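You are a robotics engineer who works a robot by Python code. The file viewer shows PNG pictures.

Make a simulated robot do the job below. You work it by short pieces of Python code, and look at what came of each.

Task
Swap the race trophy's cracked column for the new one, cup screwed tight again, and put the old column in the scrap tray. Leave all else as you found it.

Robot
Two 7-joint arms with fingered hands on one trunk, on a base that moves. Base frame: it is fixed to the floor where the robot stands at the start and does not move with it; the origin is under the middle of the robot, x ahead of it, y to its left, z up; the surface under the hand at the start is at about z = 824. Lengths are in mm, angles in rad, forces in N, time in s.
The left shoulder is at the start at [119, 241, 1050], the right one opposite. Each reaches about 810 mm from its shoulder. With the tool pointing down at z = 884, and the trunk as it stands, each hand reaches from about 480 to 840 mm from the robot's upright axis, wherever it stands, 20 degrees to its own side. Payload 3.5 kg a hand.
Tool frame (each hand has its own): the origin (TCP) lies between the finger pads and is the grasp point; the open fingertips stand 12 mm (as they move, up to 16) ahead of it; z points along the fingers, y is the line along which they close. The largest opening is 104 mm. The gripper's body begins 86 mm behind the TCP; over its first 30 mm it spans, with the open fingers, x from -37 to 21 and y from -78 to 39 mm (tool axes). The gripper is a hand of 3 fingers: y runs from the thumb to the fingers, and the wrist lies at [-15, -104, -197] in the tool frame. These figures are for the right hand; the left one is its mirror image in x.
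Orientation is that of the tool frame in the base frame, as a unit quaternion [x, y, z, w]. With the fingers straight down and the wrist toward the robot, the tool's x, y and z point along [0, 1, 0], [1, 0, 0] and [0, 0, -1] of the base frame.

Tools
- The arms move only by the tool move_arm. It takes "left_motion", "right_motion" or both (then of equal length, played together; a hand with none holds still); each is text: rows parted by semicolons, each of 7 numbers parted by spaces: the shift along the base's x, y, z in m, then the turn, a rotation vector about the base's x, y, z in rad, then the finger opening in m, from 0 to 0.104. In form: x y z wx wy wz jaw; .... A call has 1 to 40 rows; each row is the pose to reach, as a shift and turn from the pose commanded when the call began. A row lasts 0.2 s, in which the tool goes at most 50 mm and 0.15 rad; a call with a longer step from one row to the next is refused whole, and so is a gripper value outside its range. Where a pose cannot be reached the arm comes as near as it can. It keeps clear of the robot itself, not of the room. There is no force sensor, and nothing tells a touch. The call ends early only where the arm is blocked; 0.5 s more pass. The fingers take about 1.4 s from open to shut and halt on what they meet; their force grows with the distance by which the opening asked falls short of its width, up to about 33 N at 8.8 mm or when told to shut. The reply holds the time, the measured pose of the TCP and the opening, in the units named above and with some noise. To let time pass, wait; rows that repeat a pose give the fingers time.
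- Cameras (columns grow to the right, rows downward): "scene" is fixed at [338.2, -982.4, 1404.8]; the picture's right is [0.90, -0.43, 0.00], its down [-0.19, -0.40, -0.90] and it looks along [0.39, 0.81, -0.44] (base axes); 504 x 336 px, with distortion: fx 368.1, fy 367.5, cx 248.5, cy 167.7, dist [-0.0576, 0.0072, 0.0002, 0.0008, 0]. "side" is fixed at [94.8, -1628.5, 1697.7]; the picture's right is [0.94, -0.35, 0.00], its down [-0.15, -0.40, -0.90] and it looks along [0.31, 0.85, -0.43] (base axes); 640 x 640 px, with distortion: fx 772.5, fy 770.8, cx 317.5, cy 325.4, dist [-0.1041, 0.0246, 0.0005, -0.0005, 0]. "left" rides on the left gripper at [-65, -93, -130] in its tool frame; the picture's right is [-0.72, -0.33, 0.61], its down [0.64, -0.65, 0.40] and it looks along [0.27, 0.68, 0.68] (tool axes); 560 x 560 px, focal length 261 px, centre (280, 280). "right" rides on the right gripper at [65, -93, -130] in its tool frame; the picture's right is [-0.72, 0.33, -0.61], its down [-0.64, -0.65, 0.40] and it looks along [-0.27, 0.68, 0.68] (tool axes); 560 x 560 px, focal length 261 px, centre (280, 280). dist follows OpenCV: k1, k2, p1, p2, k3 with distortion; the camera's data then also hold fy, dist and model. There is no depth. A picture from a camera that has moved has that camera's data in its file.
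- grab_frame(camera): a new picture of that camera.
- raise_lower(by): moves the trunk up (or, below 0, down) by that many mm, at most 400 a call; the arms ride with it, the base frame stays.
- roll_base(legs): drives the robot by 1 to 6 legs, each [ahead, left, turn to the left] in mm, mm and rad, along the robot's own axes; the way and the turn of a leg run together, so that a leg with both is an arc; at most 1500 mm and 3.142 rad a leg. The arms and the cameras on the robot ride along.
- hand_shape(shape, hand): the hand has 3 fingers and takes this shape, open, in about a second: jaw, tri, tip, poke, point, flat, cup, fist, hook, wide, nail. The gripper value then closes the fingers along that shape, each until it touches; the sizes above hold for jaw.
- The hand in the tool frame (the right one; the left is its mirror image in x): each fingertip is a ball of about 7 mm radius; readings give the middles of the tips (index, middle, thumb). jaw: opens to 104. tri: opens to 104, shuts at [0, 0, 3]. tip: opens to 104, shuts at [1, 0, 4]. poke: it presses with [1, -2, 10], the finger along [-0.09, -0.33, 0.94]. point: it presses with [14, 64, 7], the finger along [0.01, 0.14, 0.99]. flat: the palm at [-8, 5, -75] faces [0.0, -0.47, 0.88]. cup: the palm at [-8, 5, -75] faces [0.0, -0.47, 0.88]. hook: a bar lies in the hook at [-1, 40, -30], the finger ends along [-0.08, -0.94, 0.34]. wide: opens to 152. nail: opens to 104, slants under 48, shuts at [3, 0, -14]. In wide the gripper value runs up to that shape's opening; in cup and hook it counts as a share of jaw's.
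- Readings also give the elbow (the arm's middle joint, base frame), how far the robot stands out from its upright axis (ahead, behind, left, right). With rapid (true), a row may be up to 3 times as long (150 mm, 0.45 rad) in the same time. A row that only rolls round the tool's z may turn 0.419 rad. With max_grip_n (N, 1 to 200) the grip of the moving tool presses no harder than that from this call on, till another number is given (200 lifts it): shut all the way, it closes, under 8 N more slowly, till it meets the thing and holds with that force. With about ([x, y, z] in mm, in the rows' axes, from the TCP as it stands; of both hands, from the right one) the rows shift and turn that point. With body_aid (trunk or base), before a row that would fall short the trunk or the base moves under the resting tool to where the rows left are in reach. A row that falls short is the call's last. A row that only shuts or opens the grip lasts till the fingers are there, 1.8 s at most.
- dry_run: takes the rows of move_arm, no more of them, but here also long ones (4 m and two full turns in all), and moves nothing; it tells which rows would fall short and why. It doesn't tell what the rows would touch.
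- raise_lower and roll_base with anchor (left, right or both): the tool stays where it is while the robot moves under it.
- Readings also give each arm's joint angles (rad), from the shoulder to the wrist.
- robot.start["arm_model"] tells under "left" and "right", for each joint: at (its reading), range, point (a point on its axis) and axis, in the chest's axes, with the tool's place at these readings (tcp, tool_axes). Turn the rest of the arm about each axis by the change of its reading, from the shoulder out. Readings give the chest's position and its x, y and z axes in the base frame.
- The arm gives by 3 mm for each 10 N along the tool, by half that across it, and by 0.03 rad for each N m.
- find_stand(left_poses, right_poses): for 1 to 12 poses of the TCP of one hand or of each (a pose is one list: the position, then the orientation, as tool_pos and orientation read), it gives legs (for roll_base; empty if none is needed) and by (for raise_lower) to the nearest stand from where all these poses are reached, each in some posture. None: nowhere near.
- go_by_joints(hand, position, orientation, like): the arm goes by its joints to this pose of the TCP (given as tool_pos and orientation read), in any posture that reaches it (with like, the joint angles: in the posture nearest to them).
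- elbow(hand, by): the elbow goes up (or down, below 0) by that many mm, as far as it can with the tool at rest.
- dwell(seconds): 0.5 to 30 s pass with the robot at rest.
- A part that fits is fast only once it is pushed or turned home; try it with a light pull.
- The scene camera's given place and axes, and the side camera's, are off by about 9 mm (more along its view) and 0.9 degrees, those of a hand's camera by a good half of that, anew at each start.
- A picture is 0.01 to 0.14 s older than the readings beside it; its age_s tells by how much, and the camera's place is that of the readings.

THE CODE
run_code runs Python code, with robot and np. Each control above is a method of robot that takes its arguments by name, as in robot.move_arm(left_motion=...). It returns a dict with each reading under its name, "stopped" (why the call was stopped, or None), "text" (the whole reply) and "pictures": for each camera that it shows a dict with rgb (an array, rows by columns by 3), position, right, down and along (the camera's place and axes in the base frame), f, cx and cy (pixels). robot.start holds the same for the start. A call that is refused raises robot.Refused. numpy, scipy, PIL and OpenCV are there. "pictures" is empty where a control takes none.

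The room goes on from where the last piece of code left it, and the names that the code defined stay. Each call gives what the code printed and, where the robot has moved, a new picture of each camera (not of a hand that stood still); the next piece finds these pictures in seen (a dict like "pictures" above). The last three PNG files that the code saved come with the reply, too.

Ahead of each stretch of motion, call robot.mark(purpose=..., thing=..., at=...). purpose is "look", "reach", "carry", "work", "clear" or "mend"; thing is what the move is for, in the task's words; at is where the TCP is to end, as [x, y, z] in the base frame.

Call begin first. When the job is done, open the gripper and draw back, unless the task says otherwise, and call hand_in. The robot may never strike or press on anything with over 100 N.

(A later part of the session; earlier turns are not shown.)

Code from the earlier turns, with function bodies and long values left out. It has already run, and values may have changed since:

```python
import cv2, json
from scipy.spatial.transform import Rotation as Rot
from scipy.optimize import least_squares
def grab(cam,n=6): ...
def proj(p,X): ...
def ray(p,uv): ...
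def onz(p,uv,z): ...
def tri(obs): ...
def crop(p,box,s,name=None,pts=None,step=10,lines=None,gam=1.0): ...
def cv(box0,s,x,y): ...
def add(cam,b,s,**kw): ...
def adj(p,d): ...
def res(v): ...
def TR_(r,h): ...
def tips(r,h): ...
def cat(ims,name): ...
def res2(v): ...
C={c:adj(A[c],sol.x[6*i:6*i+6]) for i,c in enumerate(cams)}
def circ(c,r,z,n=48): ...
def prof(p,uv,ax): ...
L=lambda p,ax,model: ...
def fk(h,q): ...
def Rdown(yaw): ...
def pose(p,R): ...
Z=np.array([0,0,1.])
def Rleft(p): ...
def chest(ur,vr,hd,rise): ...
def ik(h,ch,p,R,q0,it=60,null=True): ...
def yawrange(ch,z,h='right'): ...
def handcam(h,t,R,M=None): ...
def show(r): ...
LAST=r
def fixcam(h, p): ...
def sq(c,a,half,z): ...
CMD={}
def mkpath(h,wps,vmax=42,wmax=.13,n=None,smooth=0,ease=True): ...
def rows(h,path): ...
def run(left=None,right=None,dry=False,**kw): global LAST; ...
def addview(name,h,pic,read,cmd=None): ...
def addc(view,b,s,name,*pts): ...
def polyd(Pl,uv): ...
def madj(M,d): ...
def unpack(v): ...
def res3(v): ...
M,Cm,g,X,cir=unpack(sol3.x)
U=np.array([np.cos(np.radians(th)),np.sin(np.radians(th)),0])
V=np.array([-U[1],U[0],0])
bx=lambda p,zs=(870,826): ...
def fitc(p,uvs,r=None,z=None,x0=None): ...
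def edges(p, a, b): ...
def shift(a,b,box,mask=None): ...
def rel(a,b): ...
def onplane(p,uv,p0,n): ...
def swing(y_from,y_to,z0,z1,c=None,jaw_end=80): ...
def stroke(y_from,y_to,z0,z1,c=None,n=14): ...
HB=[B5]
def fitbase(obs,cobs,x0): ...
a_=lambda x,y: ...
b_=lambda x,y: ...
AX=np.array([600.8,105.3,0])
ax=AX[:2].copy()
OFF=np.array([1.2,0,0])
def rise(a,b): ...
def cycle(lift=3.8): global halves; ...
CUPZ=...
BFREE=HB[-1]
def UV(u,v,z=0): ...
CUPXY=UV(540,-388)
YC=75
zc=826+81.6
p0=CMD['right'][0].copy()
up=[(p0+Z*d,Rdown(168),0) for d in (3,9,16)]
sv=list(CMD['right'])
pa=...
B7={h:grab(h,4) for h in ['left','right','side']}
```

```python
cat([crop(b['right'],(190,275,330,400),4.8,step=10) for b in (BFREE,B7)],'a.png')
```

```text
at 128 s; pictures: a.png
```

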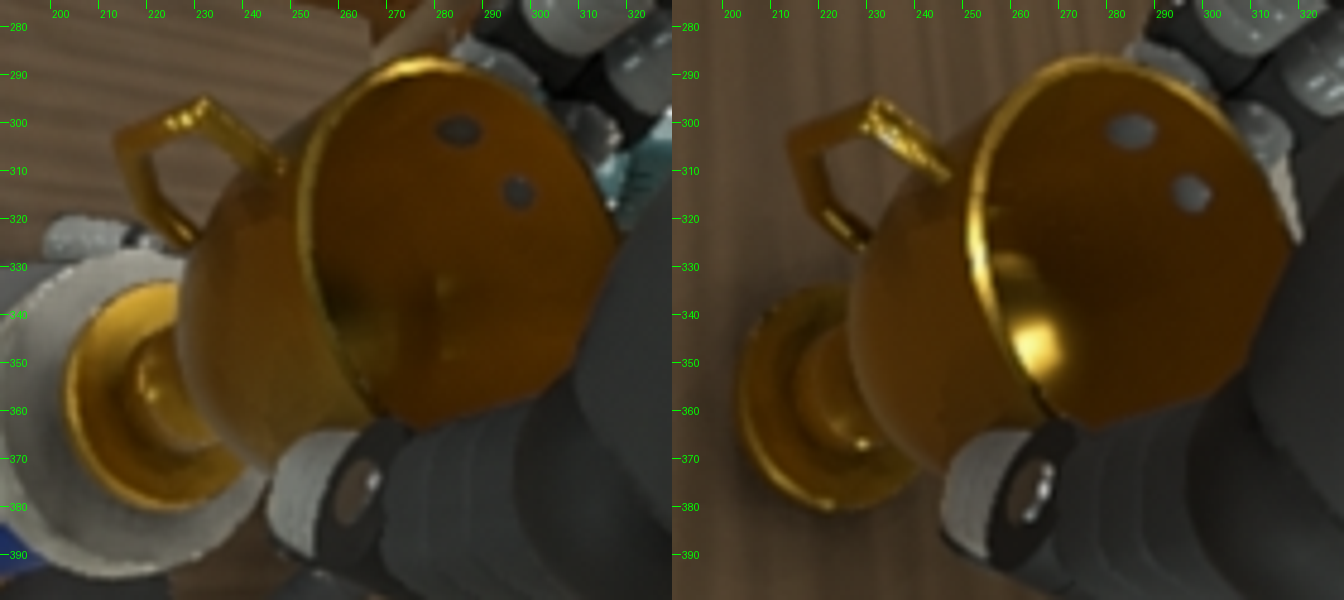

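```python
def sh(a,b,box):
    try: return shift(a,b,box)
    except Exception: return None
r=run(right=[(CUPXY+Z*(zc+d),Rdown(YC),0) for d in (4,1.5,-.5,-2)])
B8={h:grab(h,4) for h in ['left','right','side']}
print('foot',sh(B7['right'],B8['right'],(200,340,232,385)),'rim',sh(B7['right'],B8['right'],(245,285,290,330)))
print(fixcam('right',B7['right'])['t'],fixcam('right',B8['right'])['t'])
print('side cup',sh(B7['side'],B8['side'],(303,345,326,366)), proj(C['side'],CUPXY+Z*830)-proj(C['side'],CUPXY+Z*839))
cat([crop(b['side'],(290,315,340,385),10) for b in (B7,B8)],'b.png')
```

```text
t 129.5 stopped None
left [580.8 139.3 854.9] dev [0.4 0.9 0.9] [ 0.73 -0.44 -0.18] grip 102.5 q [ 0.73  0.18 -1.22  1.2   1.8  -0.15  0.15]
right [ 646.8 -148.8  907.8] dev [-1.4 -0.4  2.2] [ 0.11 -0.01 -0.06] grip 47.1 q [ 1.7   1.7  -2.08  1.95  1.83 -0.57 -0.71]
foot [ 0.13 -0.04  0.94] rim [-0.    0.03  0.99]
[ 645.819 -149.873  916.193] [ 647.142 -149.594  906.511]
side cup [0.24 2.99 0.78] [[0.009 3.425]]
at 129 s; pictures: scene, right, side, b.png
```

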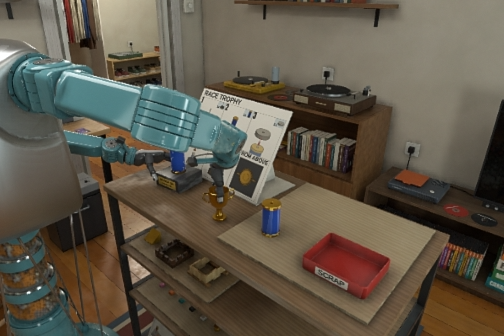

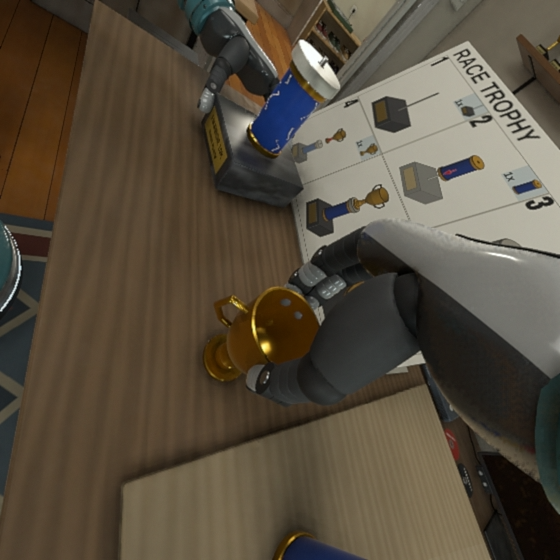

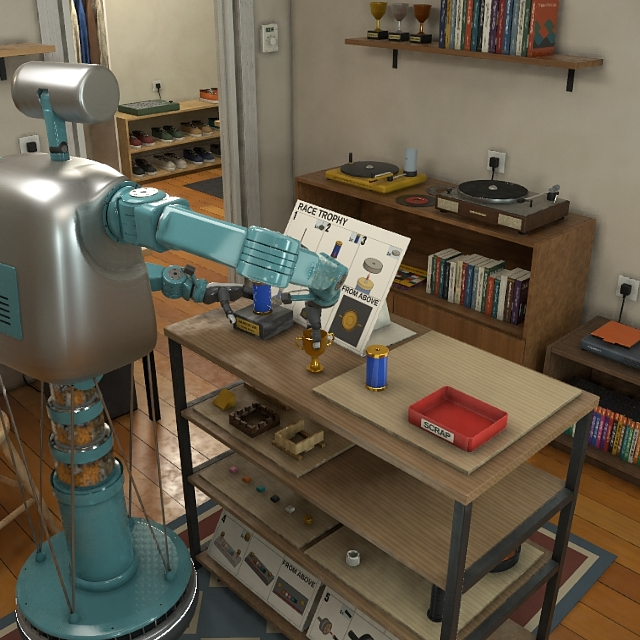

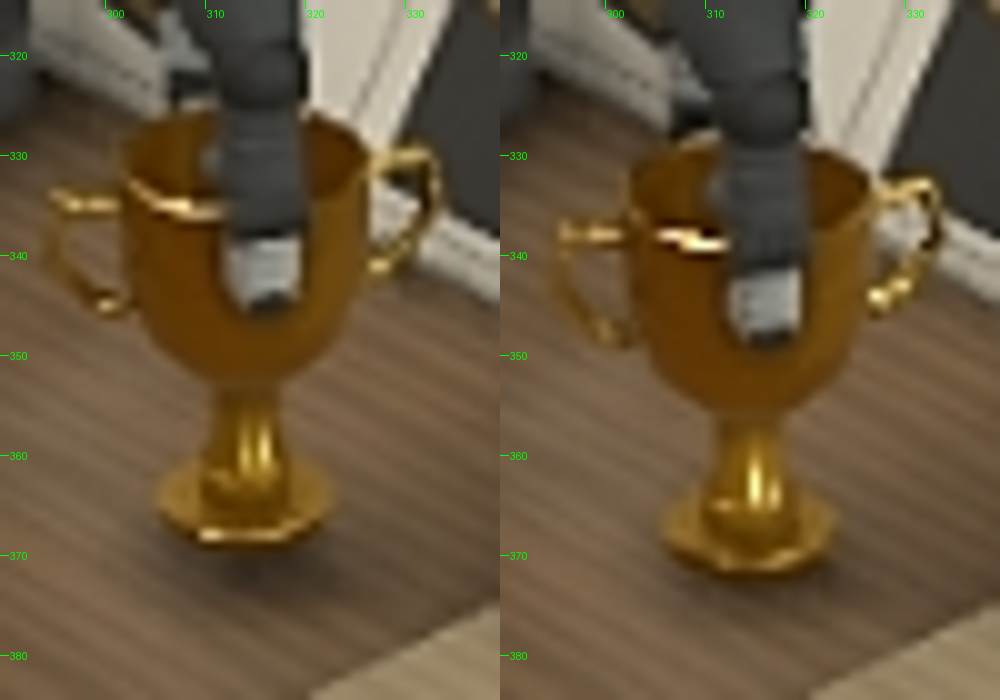

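```python
def egomotion(h,a,b,planes,box=None):
    pa=fixcam(h,a);ga=cv2.cvtColor(a['rgb'],cv2.COLOR_RGB2GRAY);gb=cv2.cvtColor(b['rgb'],cv2.COLOR_RGB2GRAY)
    Xs=[];uv=[]
    for poly,p0,n in planes:
        m=np.zeros(ga.shape,np.uint8);cv2.fillPoly(m,[np.int32(poly)],255)
        f=cv2.goodFeaturesToTrack(ga,150,.02,4,mask=m)
        f2,st,err=cv2.calcOpticalFlowPyrLK(ga,gb,f,None,winSize=(11,11),maxLevel=2)
        for u,v,s in zip(f[:,0],f2[:,0],st[:,0]):
            if s: Xs.append(onplane(pa,u,p0,n) if n is not None else pa['position']+ray(pa,u)*p0);uv.append(v)
    Xs=np.array(Xs);uv=np.array(uv)
    def f(v): return (proj(handcam(h,pa['t']+v[:3],Rot.from_rotvec(v[3:]).as_matrix()@pa['R']),Xs)-uv).ravel()
    s=least_squares(f,np.zeros(6),loss='cauchy',f_scale=.3,x_scale=[1,1,1,.004,.004,.004])
    return s.x[:3].round(2),np.degrees(s.x[3:]).round(2),np.median(np.abs(s.fun)).round(2),len(uv)
bn=np.cross(X['TR']-X['g12'],X['BL']-X['rt']);bn/=np.linalg.norm(bn);b0=X['g23']
print(egomotion('right',B7['right'],B8['right'],[([(345,112),(460,60),(545,190),(480,215),(305,225),(300,150)],b0,bn),([(130,480),(330,415),(400,400),(440,550),(330,520),(130,550)],Z*832,Z),([(0,20),(80,20),(20,400),(0,400)],Z*0,Z),([(480,0),(559,0),(559,150)],1400,None)]))
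```

```text
(array([ 1.19, -0.07, -8.79]), array([ 0.09, -0.07, -0.29]), np.float64(0.16), 316)
at 129 s; pictures: none, as the robot has not moved
```

```python
r=run(right=[(CUPXY+Z*(zc+d),Rdown(YC),0) for d in (-3,-4)])
B9={h:grab(h,4) for h in ['right']}
PL8=[([(345,105),(460,52),(545,185),(480,210),(305,220),(300,145)],b0,bn),([(130,485),(330,420),(400,400),(440,550),(330,520),(130,550)],Z*832,Z),([(0,20),(80,20),(20,400),(0,400)],Z*0,Z),([(480,0),(559,0),(559,150)],1400,None)]
print(egomotion('right',B8['right'],B9['right'],PL8))
print('foot',sh(B8['right'],B9['right'],(200,340,232,385)),'rim',sh(B8['right'],B9['right'],(245,285,290,330)))
```

```text
t 130.2 stopped None
left [580.8 139.3 854.8] dev [0.4 0.9 0.8] [ 0.73 -0.44 -0.18] grip 102.5 q [ 0.73  0.18 -1.22  1.19  1.8  -0.15  0.15]
right [ 647.3 -149.6  903.5] dev [-0.9 -1.2 -0.1] [ 0.11 -0.01 -0.06] grip 47.2 q [ 1.7   1.69 -2.08  1.94  1.84 -0.56 -0.72]
(array([ 0.45, -0.6 , -2.61]), array([ 0.06, -0.04, -0.06]), np.float64(0.18), 273)
foot [-0.15  0.1   0.96] rim [ 0.04 -0.3   0.99]
at 130 s; pictures: scene, side
```

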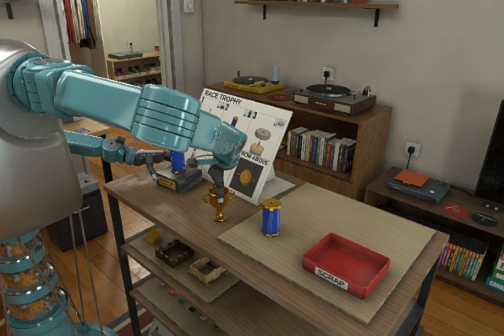

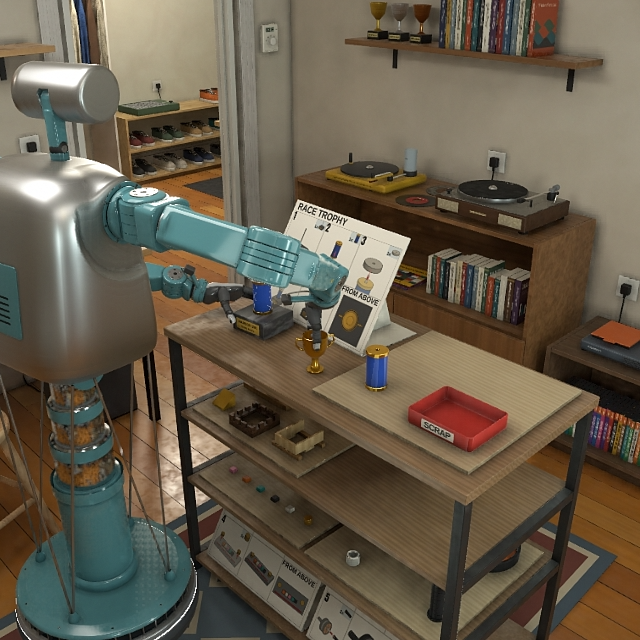

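```python
sd=grab('side',6);sc=grab('scene',6)
p=fixcam('right',B9['right']);print(p['t'])
crop(sd,(295,325,340,385),14,'a.png',lines=[proj(C['side'],circ(CUPXY+np.array([-1.2,-.8,0]),19.5,z)) for z in (824,829)])
crop(p,(100,320,300,520),5,'b.png',gam=.7,pts=proj(p,[X['mc']]))
print('mat corner',onz(p,(123,485),832.9),X['mc'])
```

```text
[ 647.16  -150.421  904.175]
mat corner [ 605.122 -241.399  832.9  ] [ 606.094 -241.966  832.91 ]
at 130 s; pictures: a.png, b.png
```

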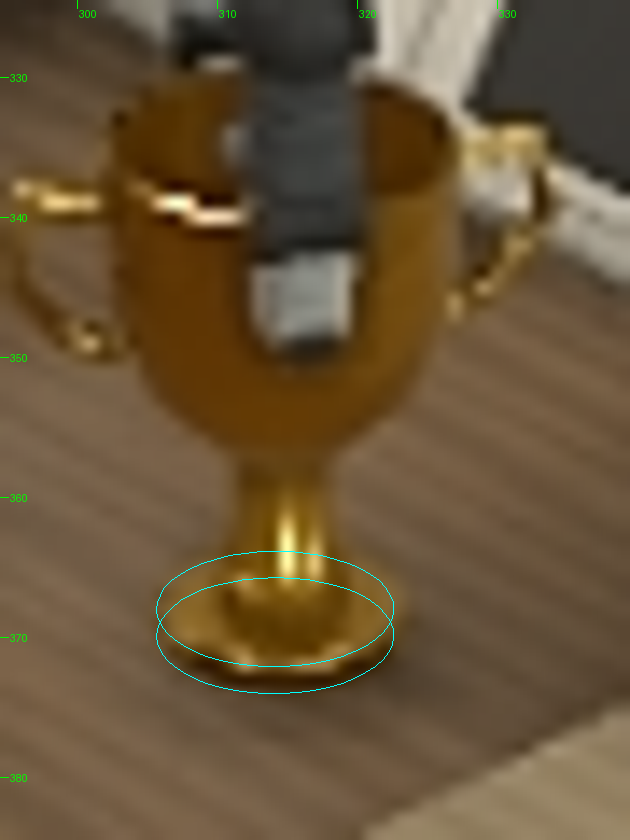

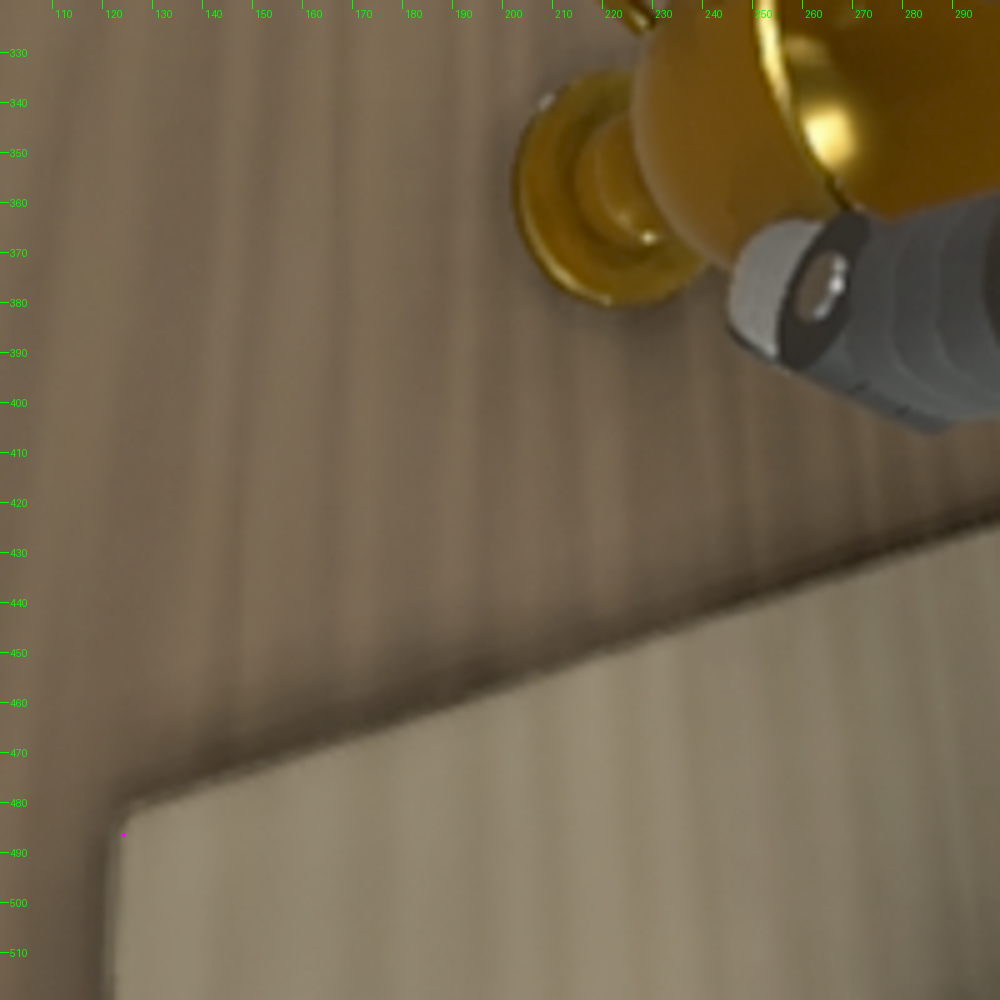

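```python
CUPDOWN=CUPXY+Z*(zc-5.3)
robot.mark(purpose='clear',thing='cup',at=list(CUPDOWN+Z*50))
r=run(right=[(CUPDOWN,Rdown(YC),0),(CUPDOWN,Rdown(YC),0),(CUPDOWN,Rdown(YC),84)])
BC={h:grab(h,4) for h in ['right','side']}
YD=60
robot.mark(purpose='reach',thing='disc on the cracked column',at=list(AX+Z*970))
pa=mkpath('right',[(CUPDOWN+Z*55,Rdown(YC),84),(UV(575,-260,1015),Rdown(68),84),(AX+OFF+Z*1012,Rdown(YD),82),(AX+OFF+Z*974,Rdown(YD),80)],smooth=1.0,vmax=36)
print(len(pa),[p[0].round().tolist() for p in pa])
r=run(right=pa);print(r['right_fingertips'])
B10={h:grab(h,4) for h in ['left','right']}
pL=fixcam('left',B10['left']);pR=fixcam('right',B10['right']);print(pL['t'],pR['t'])
crop(pL,(340,60,560,280),5,'a.png',pts=proj(pL,tips(r,'right')))
crop(pR,(190,260,350,420),6,'b.png',lines=L(pR,ax,[(28.7,970.7),(3,979.5)]))
crop(BC['right'],(190,275,330,400),4.8,'c.png')
```

```text
t 131.9 stopped None
left [580.8 139.3 854.8] dev [0.4 0.9 0.8] [ 0.73 -0.44 -0.18] grip 102.5 q [ 0.73  0.18 -1.22  1.19  1.8  -0.15  0.15]
right [ 647.4 -150.2  902.7] dev [-0.8 -1.8  0.4] [ 0.11 -0.01 -0.06] grip 84.4 q [ 1.7   1.69 -2.08  1.94  1.84 -0.56 -0.72]
13 [[648.0, -148.0, 912.0], [648.0, -147.0, 934.0], [646.0, -134.0, 959.0], [643.0, -108.0, 975.0], [639.0, -78.0, 988.0], [635.0, -48.0, 1001.0], [630.0, -18.0, 1010.0], [624.0, 14.0, 1014.0], [616.0, 46.0, 1013.0], [609.0, 77.0, 1012.0], [604.0, 99.0, 1000.0], [602.0, 105.0, 984.0], [602.0, 105.0, 974.0]]
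t 135.0 stopped None
left [580.8 139.3 854.9] dev [0.4 0.9 0.9] [ 0.73 -0.44 -0.18] grip 102.9 q [ 0.73  0.19 -1.23  1.2   1.8  -0.15  0.16]
right [602.4 104.  974.5] dev [ 0.4 -1.3  0.5] [-0.14 -0.08  0.09] grip 80.2 q [ 1.72  0.99 -1.88  2.13  0.92 -0.89  0.96]
[[5.9, 47.4, 4.3], [-10.6, 46.0, 4.0], [0.5, -48.3, 3.2]]
[581.291 137.401 856.008] [602.125 102.888 973.807]
at 135 s; pictures: scene, right, side, a.png, b.png, c.png
```

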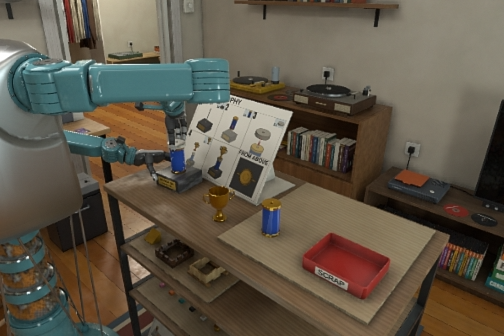

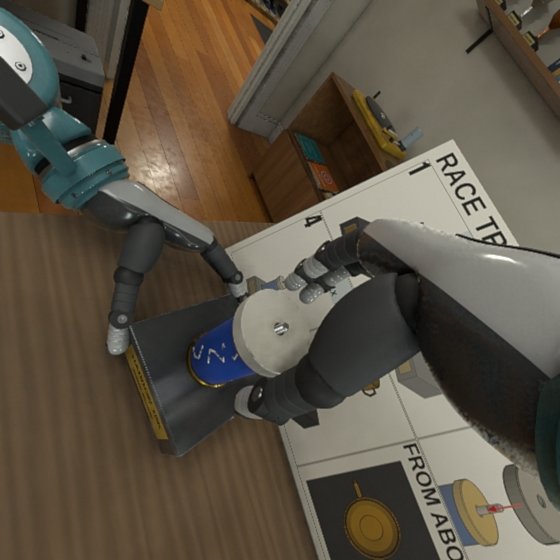

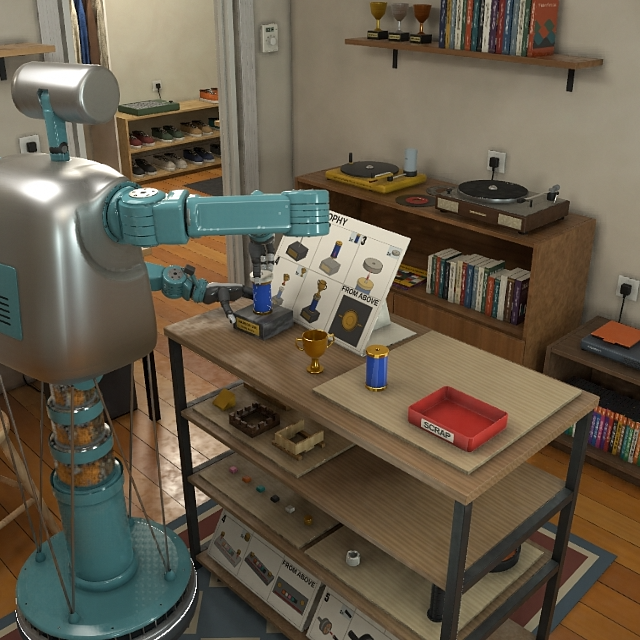

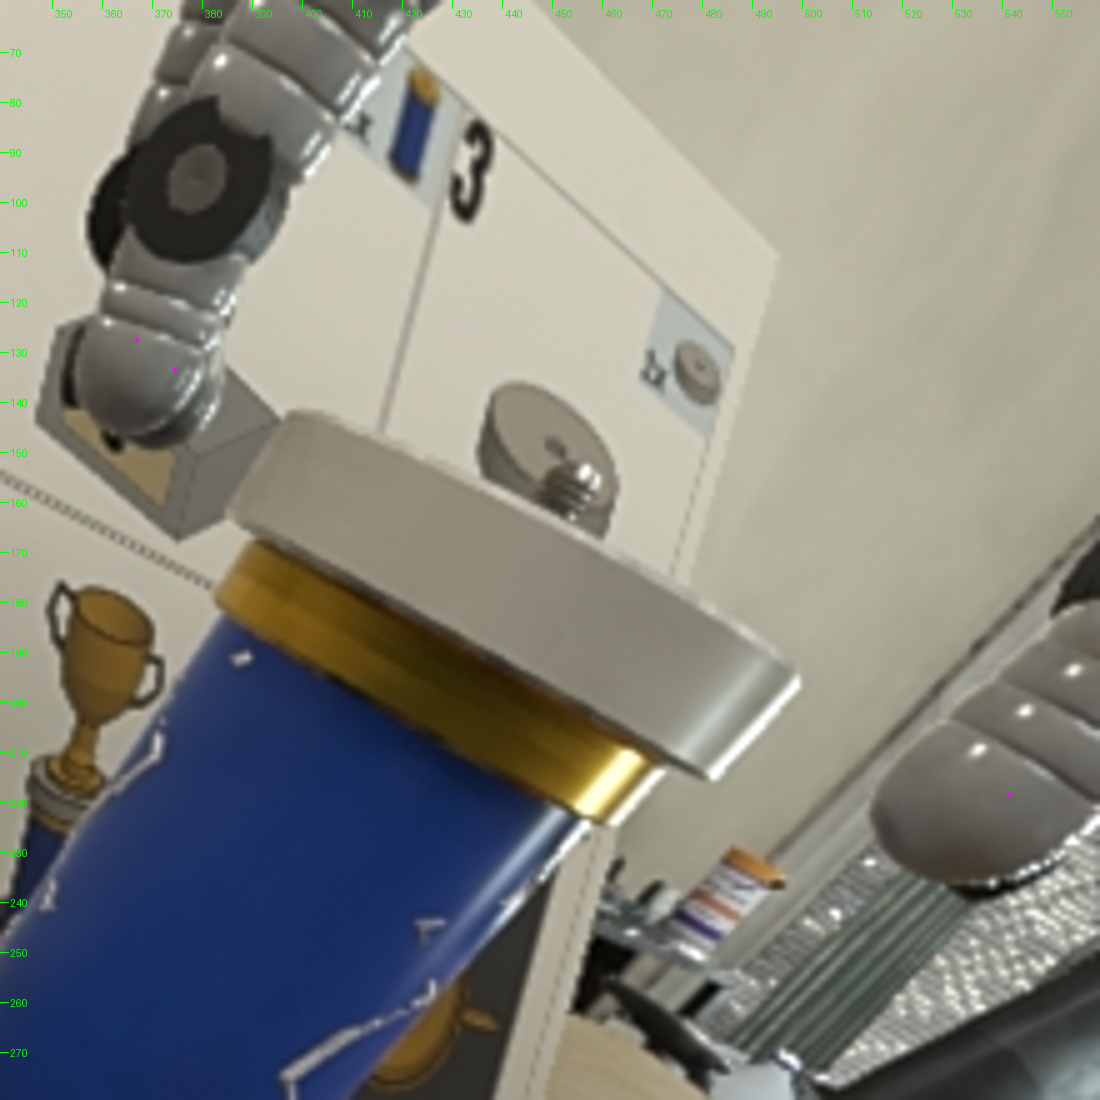

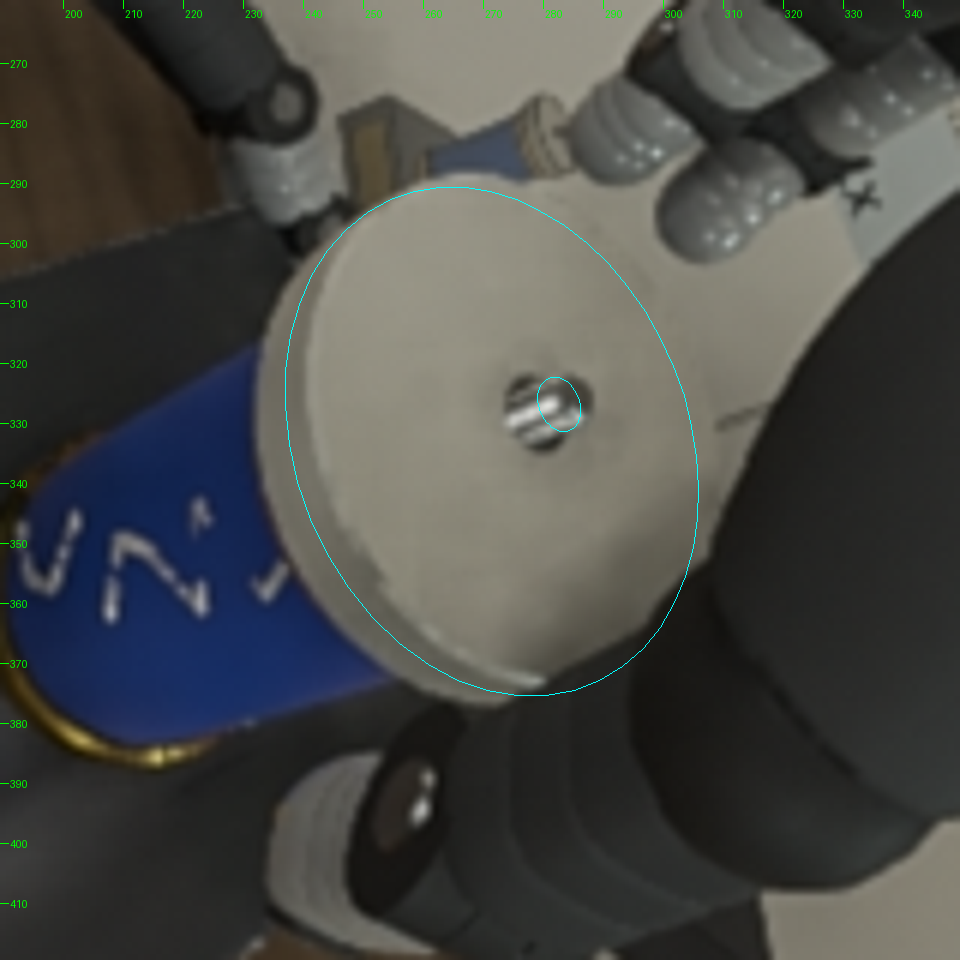

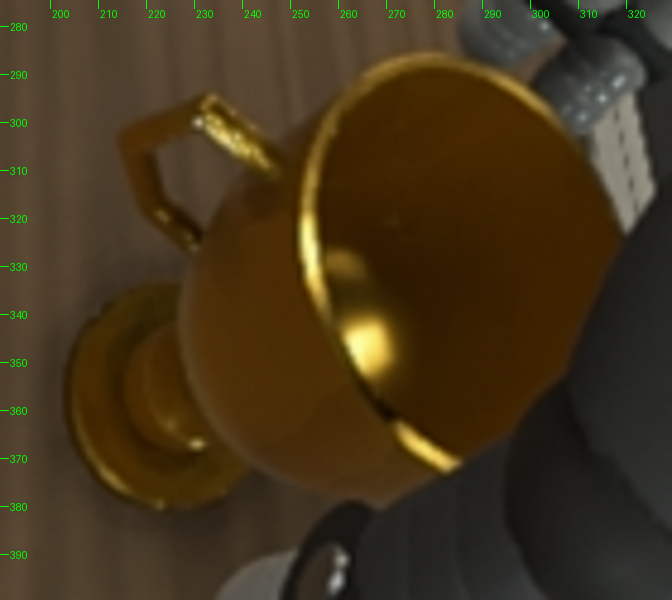

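```python
def toolcam(h,pic):
    p=handcam(h,np.zeros(3),np.eye(3));p['rgb']=pic['rgb'];return p
def fitstack(p,cobs,x0,pobs=(),tilt=False):
    # circles on one axis in the tool frame: (r, dz, uv); returns x,y,z of dz=0
    def f(v):
        R=Rot.from_rotvec([v[3],v[4],0]).as_matrix() if tilt else np.eye(3)
        r=[polyd(proj(p,v[:3]+circ((0,0),rr,dz,120)@R.T),uv) for rr,dz,uv in cobs]
        for dz,uv in pobs: r+=list(proj(p,v[:3]+R@np.array([0,0,dz]))[0]-uv)
        return r
    s=least_squares(f,list(x0)+([0,0] if tilt else []),x_scale=[1,1,1]+([.01,.01] if tilt else []));return s.x.round(3),np.round(s.fun,1)
tc=toolcam('right',B10['right']);c_=lambda x,y:cv((190,260),6,x,y)
cobs=[(28.7,0,c_(*x)) for x in [(304,380),(326,255),(450,172),(395,620),(540,690)]]+[(28.7,11.7,c_(*x)) for x in [(254,410),(298,575),(480,706)]]+[(24.5,101,c_(*x)) for x in [(150,766),(50,725),(0,640)]]
print(fitstack(tc,cobs[:8],[0,0,3],[(-8.5,c_(565,398))]))
print(fitstack(tc,cobs,[0,0,3],[(-8.5,c_(565,398))]))
# fingertips and disc as the left camera sees them
d_=lambda x,y:cv((340,60),5,x,y)
for n,a,b in [('disc top',(290,409),(801,680)),('disc bot',(226,517),(712,780))]: print(n,edges(pL,d_(*a),d_(*b)))
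T=tips(r,'right')
for x,uv in [(T[0],d_(132,378)),(T[2],d_(965,810))]:
    d=ray(pL,uv);q=pL['position']+d*((x-pL['position'])@d);print(x,q,q-x)
```

```text
(array([1.933, 2.53 , 1.367]), array([-0.4,  1.1,  1.1,  0.9,  0.6, -1.5, -1.4,  0.4,  1.4, -0.5]))
(array([0.524, 4.462, 4.391]), array([ 0.2,  1.9,  2.2,  1.4,  1.3, -0.7, -0.7,  1.1,  1.3, -1.6, -2.6,  1. , -0.2]))
disc top ('c', array([601.3, 106.1]), 'r', np.float64(28.08), 'z', [np.float64(971.1), np.float64(971.1)])
disc bot ('c', array([601.1, 105.8]), 'r', np.float64(27.97), 'z', [np.float64(959.7), np.float64(960.4)])
[620.925 148.019 970.118] [620.663 146.426 966.897] [-0.262 -1.593 -3.221]
[577.889  62.373 971.367] [579.24   63.464 968.636] [ 1.351  1.09  -2.731]
at 135 s; pictures: none, as the robot has not moved
```

```python
PD=np.array([600.7,107.5,972.0])
r=run(right=[(PD,Rdown(YD),74),(PD,Rdown(YD),70),(PD,Rdown(YD),0)],max_grip_n=14);print(r['right_fingertips'])
B11={h:grab(h,4) for h in ['left','right']}
crop(B11['left'],(340,60,560,280),5,'a.png')
crop(B11['right'],(190,260,350,420),6,'b.png')
print(sh(B10['left'],B11['left'],(400,150,470,215)))
```

```text
t 137.2 stopped None
left [580.8 139.3 854.9] dev [0.4 0.9 0.9] [ 0.73 -0.44 -0.18] grip 102.9 q [ 0.73  0.19 -1.23  1.2   1.8  -0.15  0.16]
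right [598.8 107.  973.8] dev [-1.9 -0.5  1.8] [-0.03 -0.11  0.09] grip 50.8 q [ 1.72  0.98 -1.88  2.13  0.91 -0.89  0.97]
[[5.2, 31.3, 4.2], [-11.0, 30.9, 3.6], [-0.2, -36.5, 3.2]]
[0.01 0.06 1.  ]
at 137 s; pictures: scene, right, side, a.png, b.png
```

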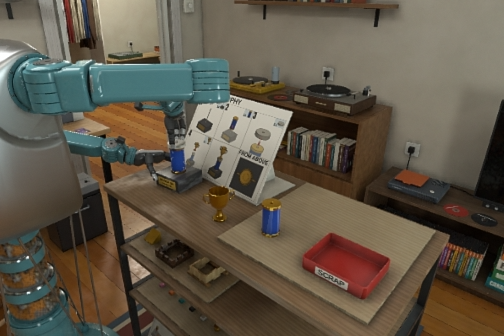

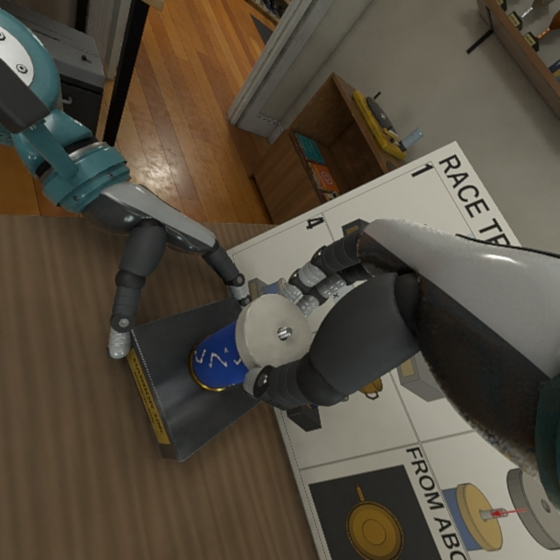

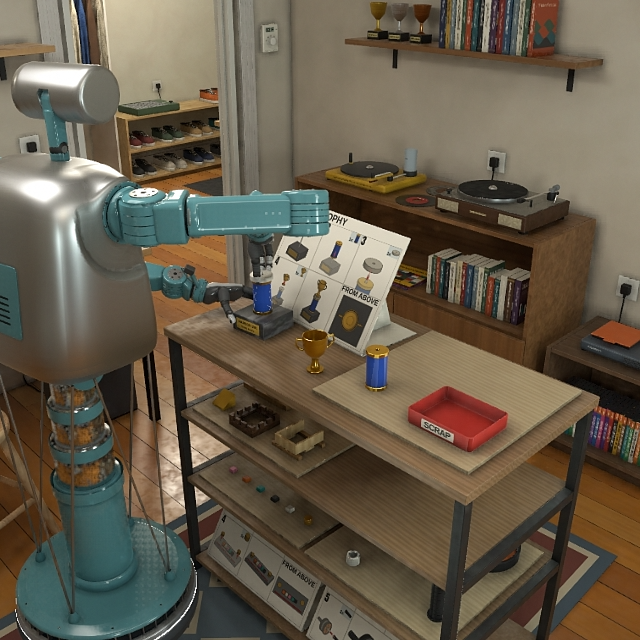

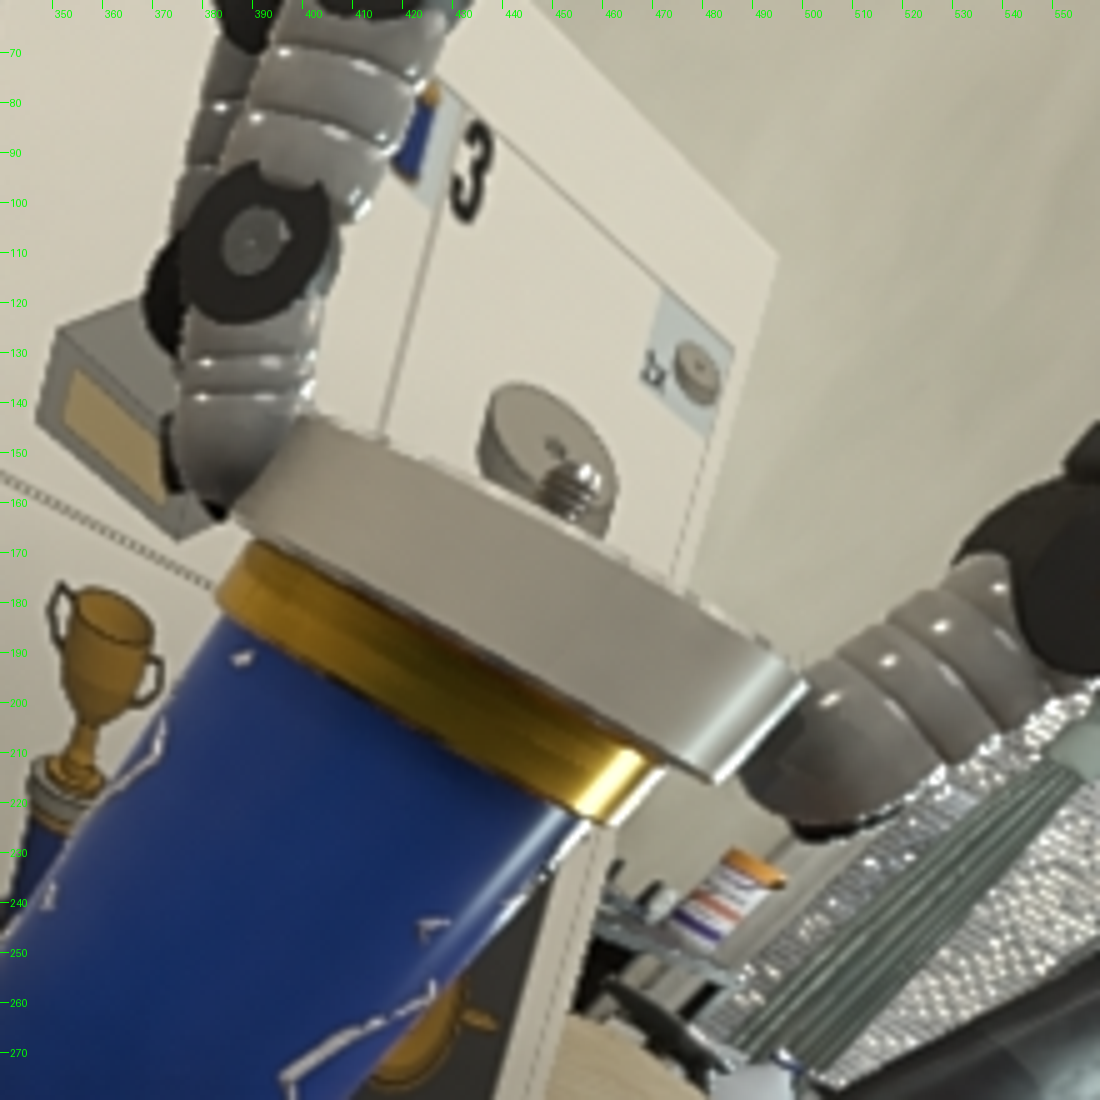

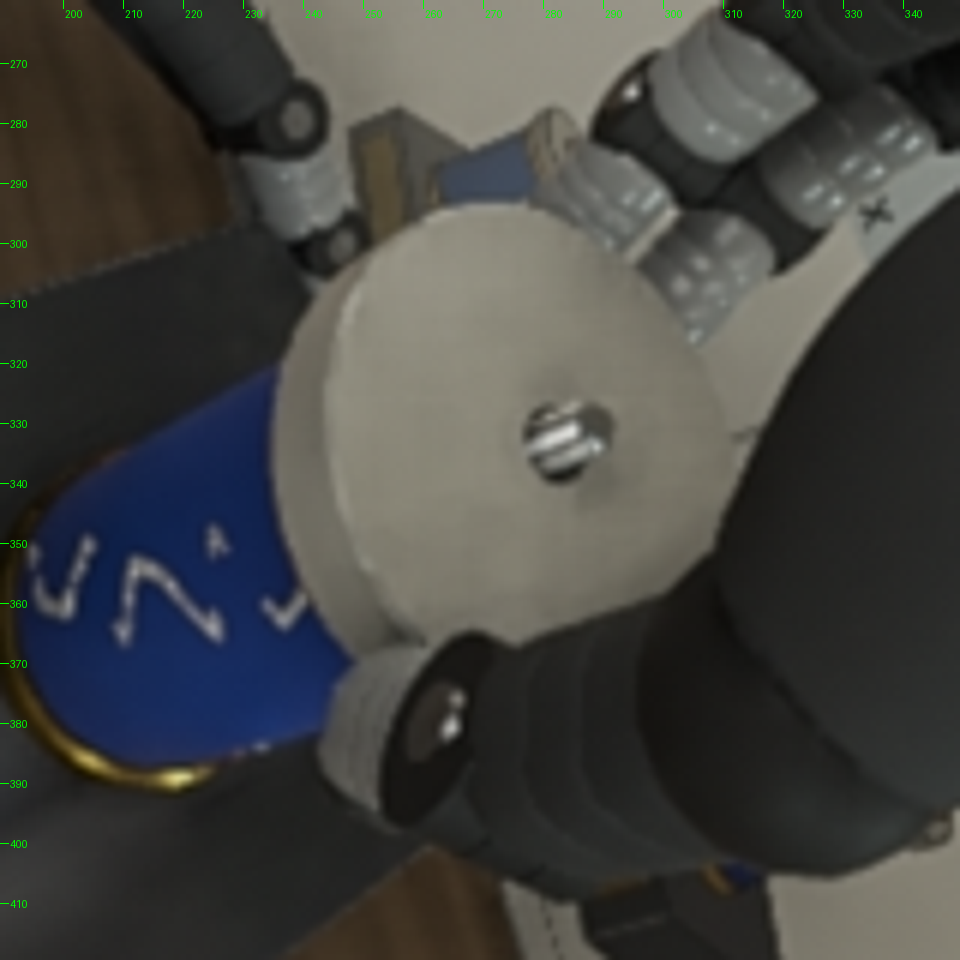

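```python
DXY=UV(556,-270)
robot.mark(purpose='carry',thing='disc, set aside on the table',at=list(DXY+Z*834))
up=[(PD+Z*d,Rdown(YD),0) for d in (3,9,17,26)]
sv=list(CMD['right']);CMD['right']=list(up[-1])
pa=mkpath('right',[(PD+Z*40+V*-10,Rdown(YD),0),(UV(575,-225,1008),Rdown(YD),0),(DXY+Z*950,Rdown(YD),0),(DXY+Z*843,Rdown(YD),0)],smooth=1.,vmax=32)
CMD['right']=sv
dn=[(DXY+Z*z,Rdown(YD),0) for z in (838.5,836,834.5)]
print([p[0].round().tolist() for p in pa])
r=run(right=up+pa+dn);print(r['right_fingertips'])
B12={h:grab(h,4) for h in ['left','right','side']}
crop(B12['left'],(300,100,560,400),3.6,'a.png',step=20)
cat([crop(b['right'],(200,270,340,410),4.8) for b in (B11,B12)],'b.png')
crop(B12['side'],(250,310,330,380),10,'c.png')
```

```text
[[603.0, 102.0, 1006.0], [607.0, 83.0, 1009.0], [612.0, 53.0, 1010.0], [615.0, 24.0, 1004.0], [617.0, -0.0, 988.0], [617.0, -20.0, 964.0], [617.0, -31.0, 937.0], [617.0, -33.0, 906.0], [617.0, -33.0, 875.0], [617.0, -33.0, 852.0], [617.0, -33.0, 843.0]]
t 141.1 stopped None
left [580.8 139.4 854.9] dev [0.4 1.  0.9] [ 0.73 -0.44 -0.18] grip 102.9 q [ 0.74  0.19 -1.24  1.2   1.8  -0.14  0.17]
right [616.8 -33.2 836.6] dev [-0.4  0.2  2.1] [-0.03 -0.11  0.09] grip 48.1 q [ 1.42  1.3  -2.05  2.04  0.47 -0.47  0.97]
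[[6.1, 30.1, 3.8], [-11.1, 30.2, 4.5], [-0.2, -36.5, 3.2]]
at 141 s; pictures: scene, right, side, a.png, b.png, c.png
```

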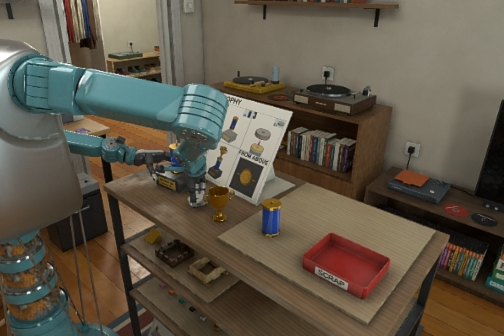

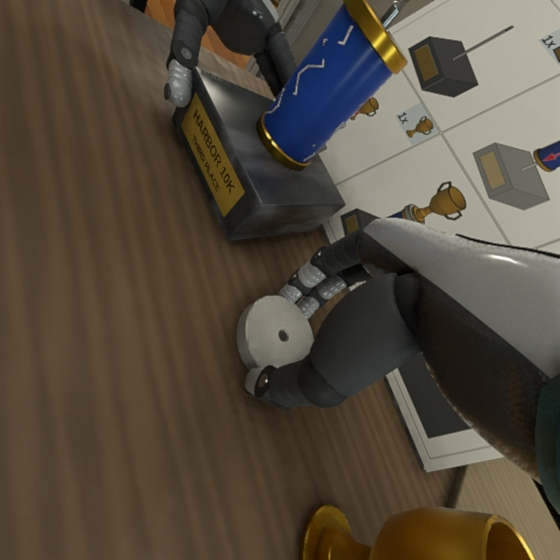

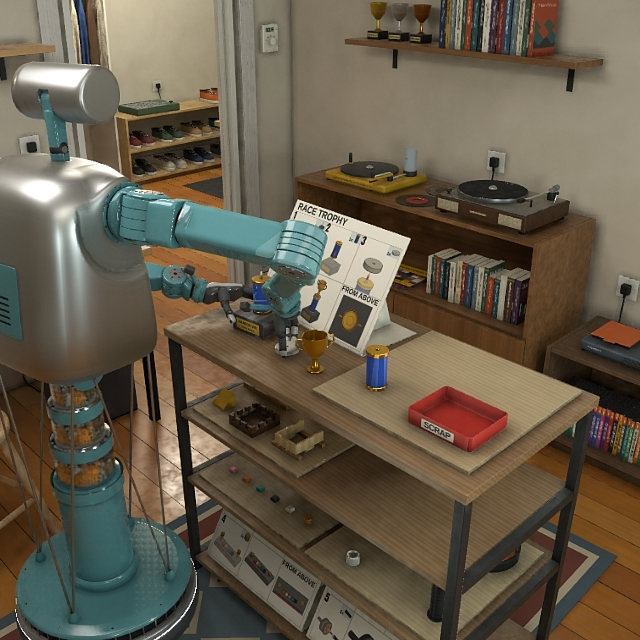

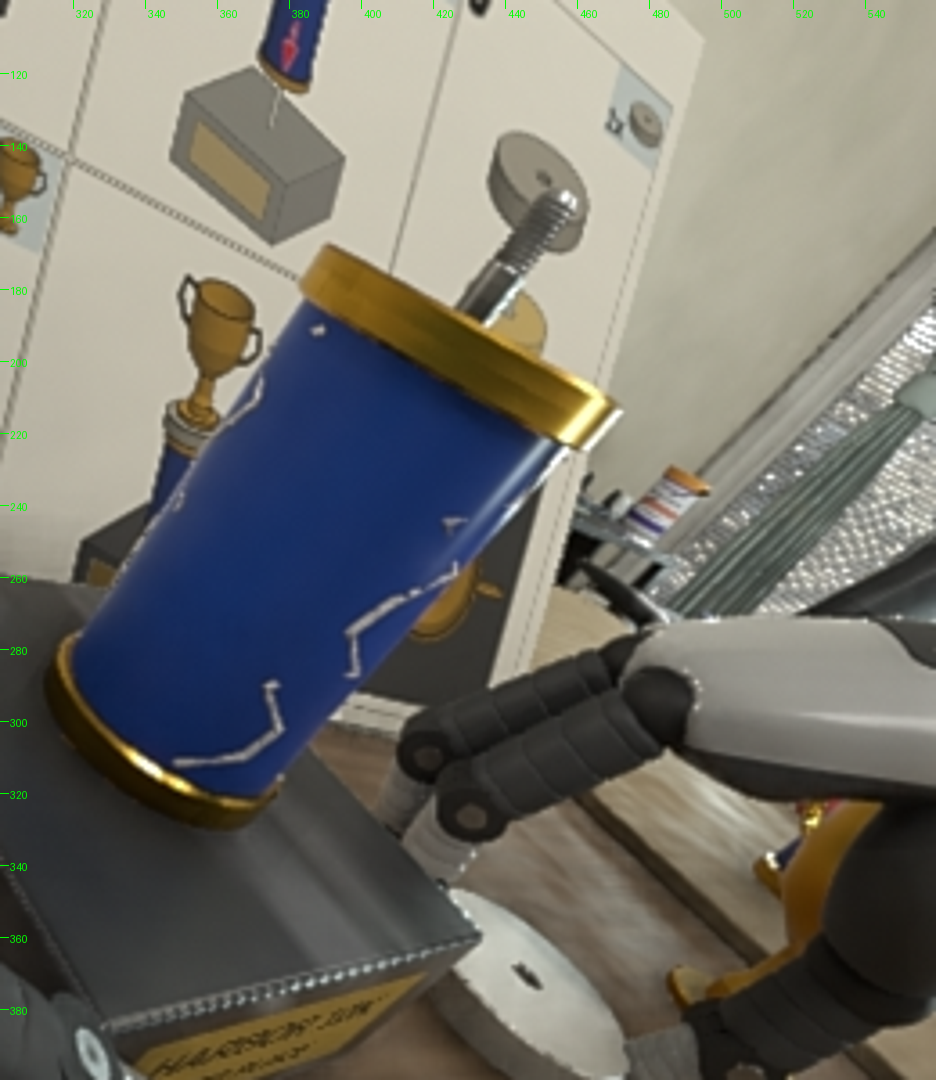

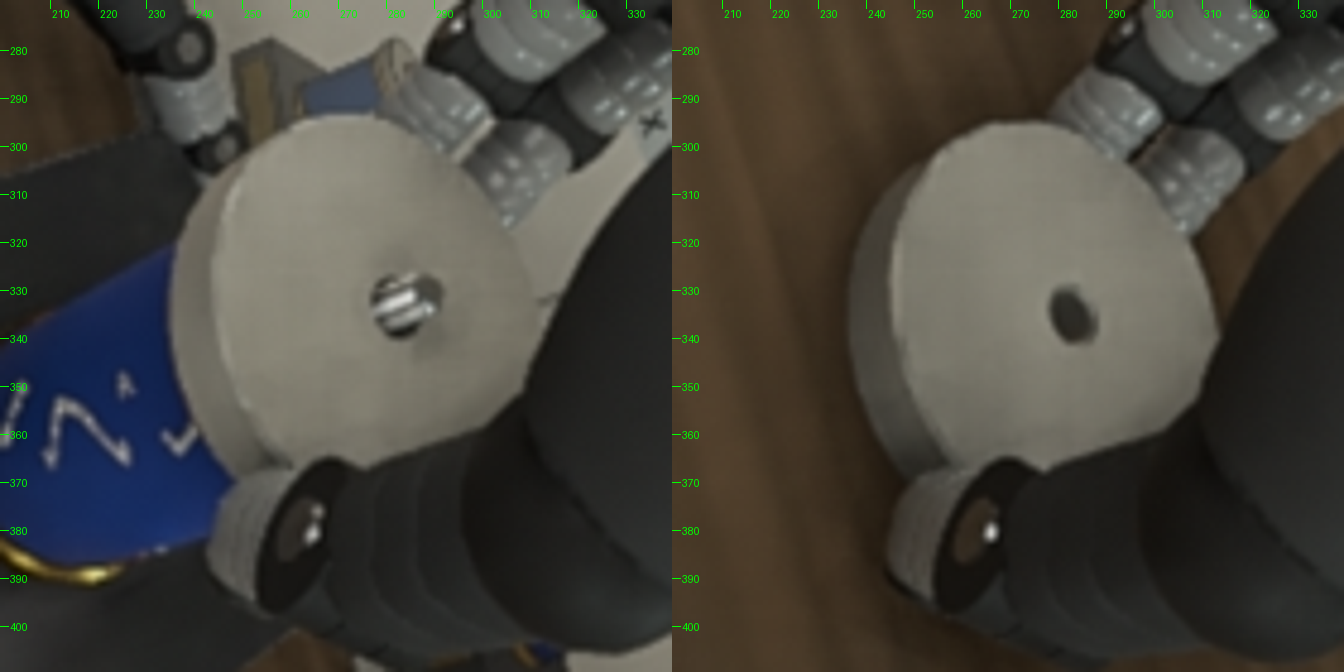

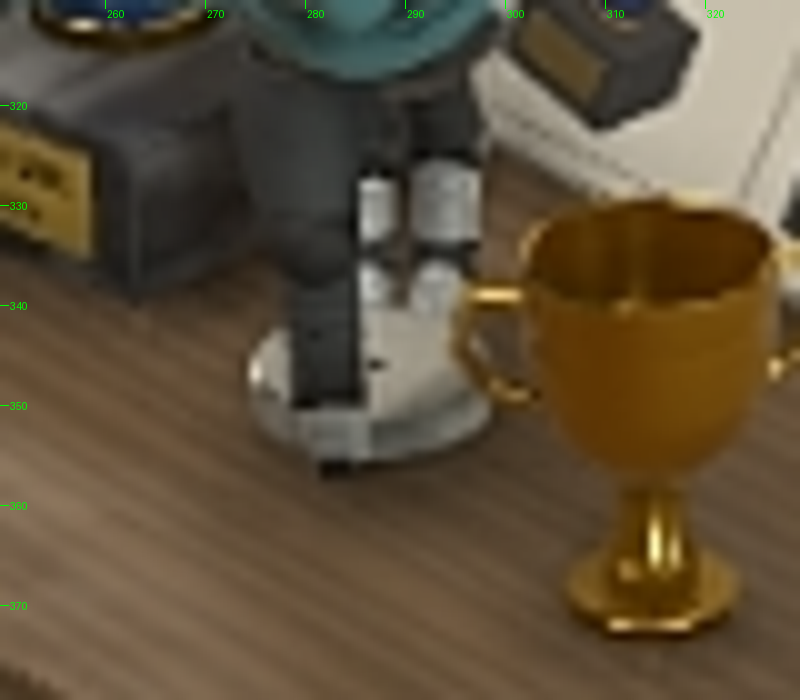

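```python
DDOWN=DXY+Z*833.3
robot.mark(purpose='clear',thing='disc',at=list(DDOWN+Z*60))
r=run(right=[(DDOWN,Rdown(YD),0),(DDOWN,Rdown(YD),0),(DDOWN,Rdown(YD),76)])
BD={h:grab(h,4) for h in ['left','right']}
YK=75;PK=np.array([601.3,106.8,943.])
robot.mark(purpose='reach',thing='cracked column',at=list(PK))
pa=mkpath('right',[(DDOWN+Z*70,Rdown(YD),76),(UV(568,-245,985),Rdown(66),76),(UV(585,-190,1012),Rdown(70),76),(PK*[1,1,0]+Z*1008,Rdown(YK),74),(PK,Rdown(YK),70)],smooth=.8,vmax=34)
print(len(pa),[p[0].round().tolist() for p in pa])
r=run(right=pa);print(r['right_fingertips'])
B13={h:grab(h,4) for h in ['left','right']}
crop(B13['left'],(300,60,560,360),3.6,'a.png',step=20)
crop(B13['right'],(190,260,350,420),6,'b.png')
cat([crop(b['right'],(200,270,340,410),4.8) for b in (B12,BD)],'c.png')
```

```text
t 143.0 stopped None
left [580.7 139.4 854.9] dev [0.3 1.  0.9] [ 0.73 -0.44 -0.18] grip 102.9 q [ 0.74  0.19 -1.24  1.2   1.8  -0.14  0.17]
right [615.6 -33.3 835.7] dev [-1.6  0.1  2.4] [ 0.05 -0.25  0.09] grip 78.0 q [ 1.41  1.3  -2.05  2.04  0.46 -0.47  0.98]
13 [[617.0, -33.0, 843.0], [617.0, -33.0, 864.0], [617.0, -32.0, 895.0], [618.0, -26.0, 925.0], [618.0, -16.0, 955.0], [618.0, -2.0, 980.0], [616.0, 21.0, 998.0], [612.0, 50.0, 1008.0], [607.0, 79.0, 1010.0], [603.0, 101.0, 999.0], [601.0, 107.0, 974.0], [601.0, 107.0, 952.0], [601.0, 107.0, 943.0]]
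t 146.1 stopped None
left [580.7 139.4 855.1] dev [0.3 1.  1.1] [ 0.66 -0.66 -0.33] grip 102.9 q [ 0.73  0.18 -1.23  1.2   1.8  -0.15  0.15]
right [599.8 105.  944.3] dev [-1.5 -1.8  1.3] [-0.04 -0.34  0.18] grip 71.4 q [ 1.7   0.98 -1.95  2.03  1.06 -0.66  0.58]
[[5.7, 41.6, 3.3], [-11.3, 42.7, 4.0], [-0.3, -43.0, 3.2]]
at 146 s; pictures: scene, right, side, a.png, b.png, c.png
```

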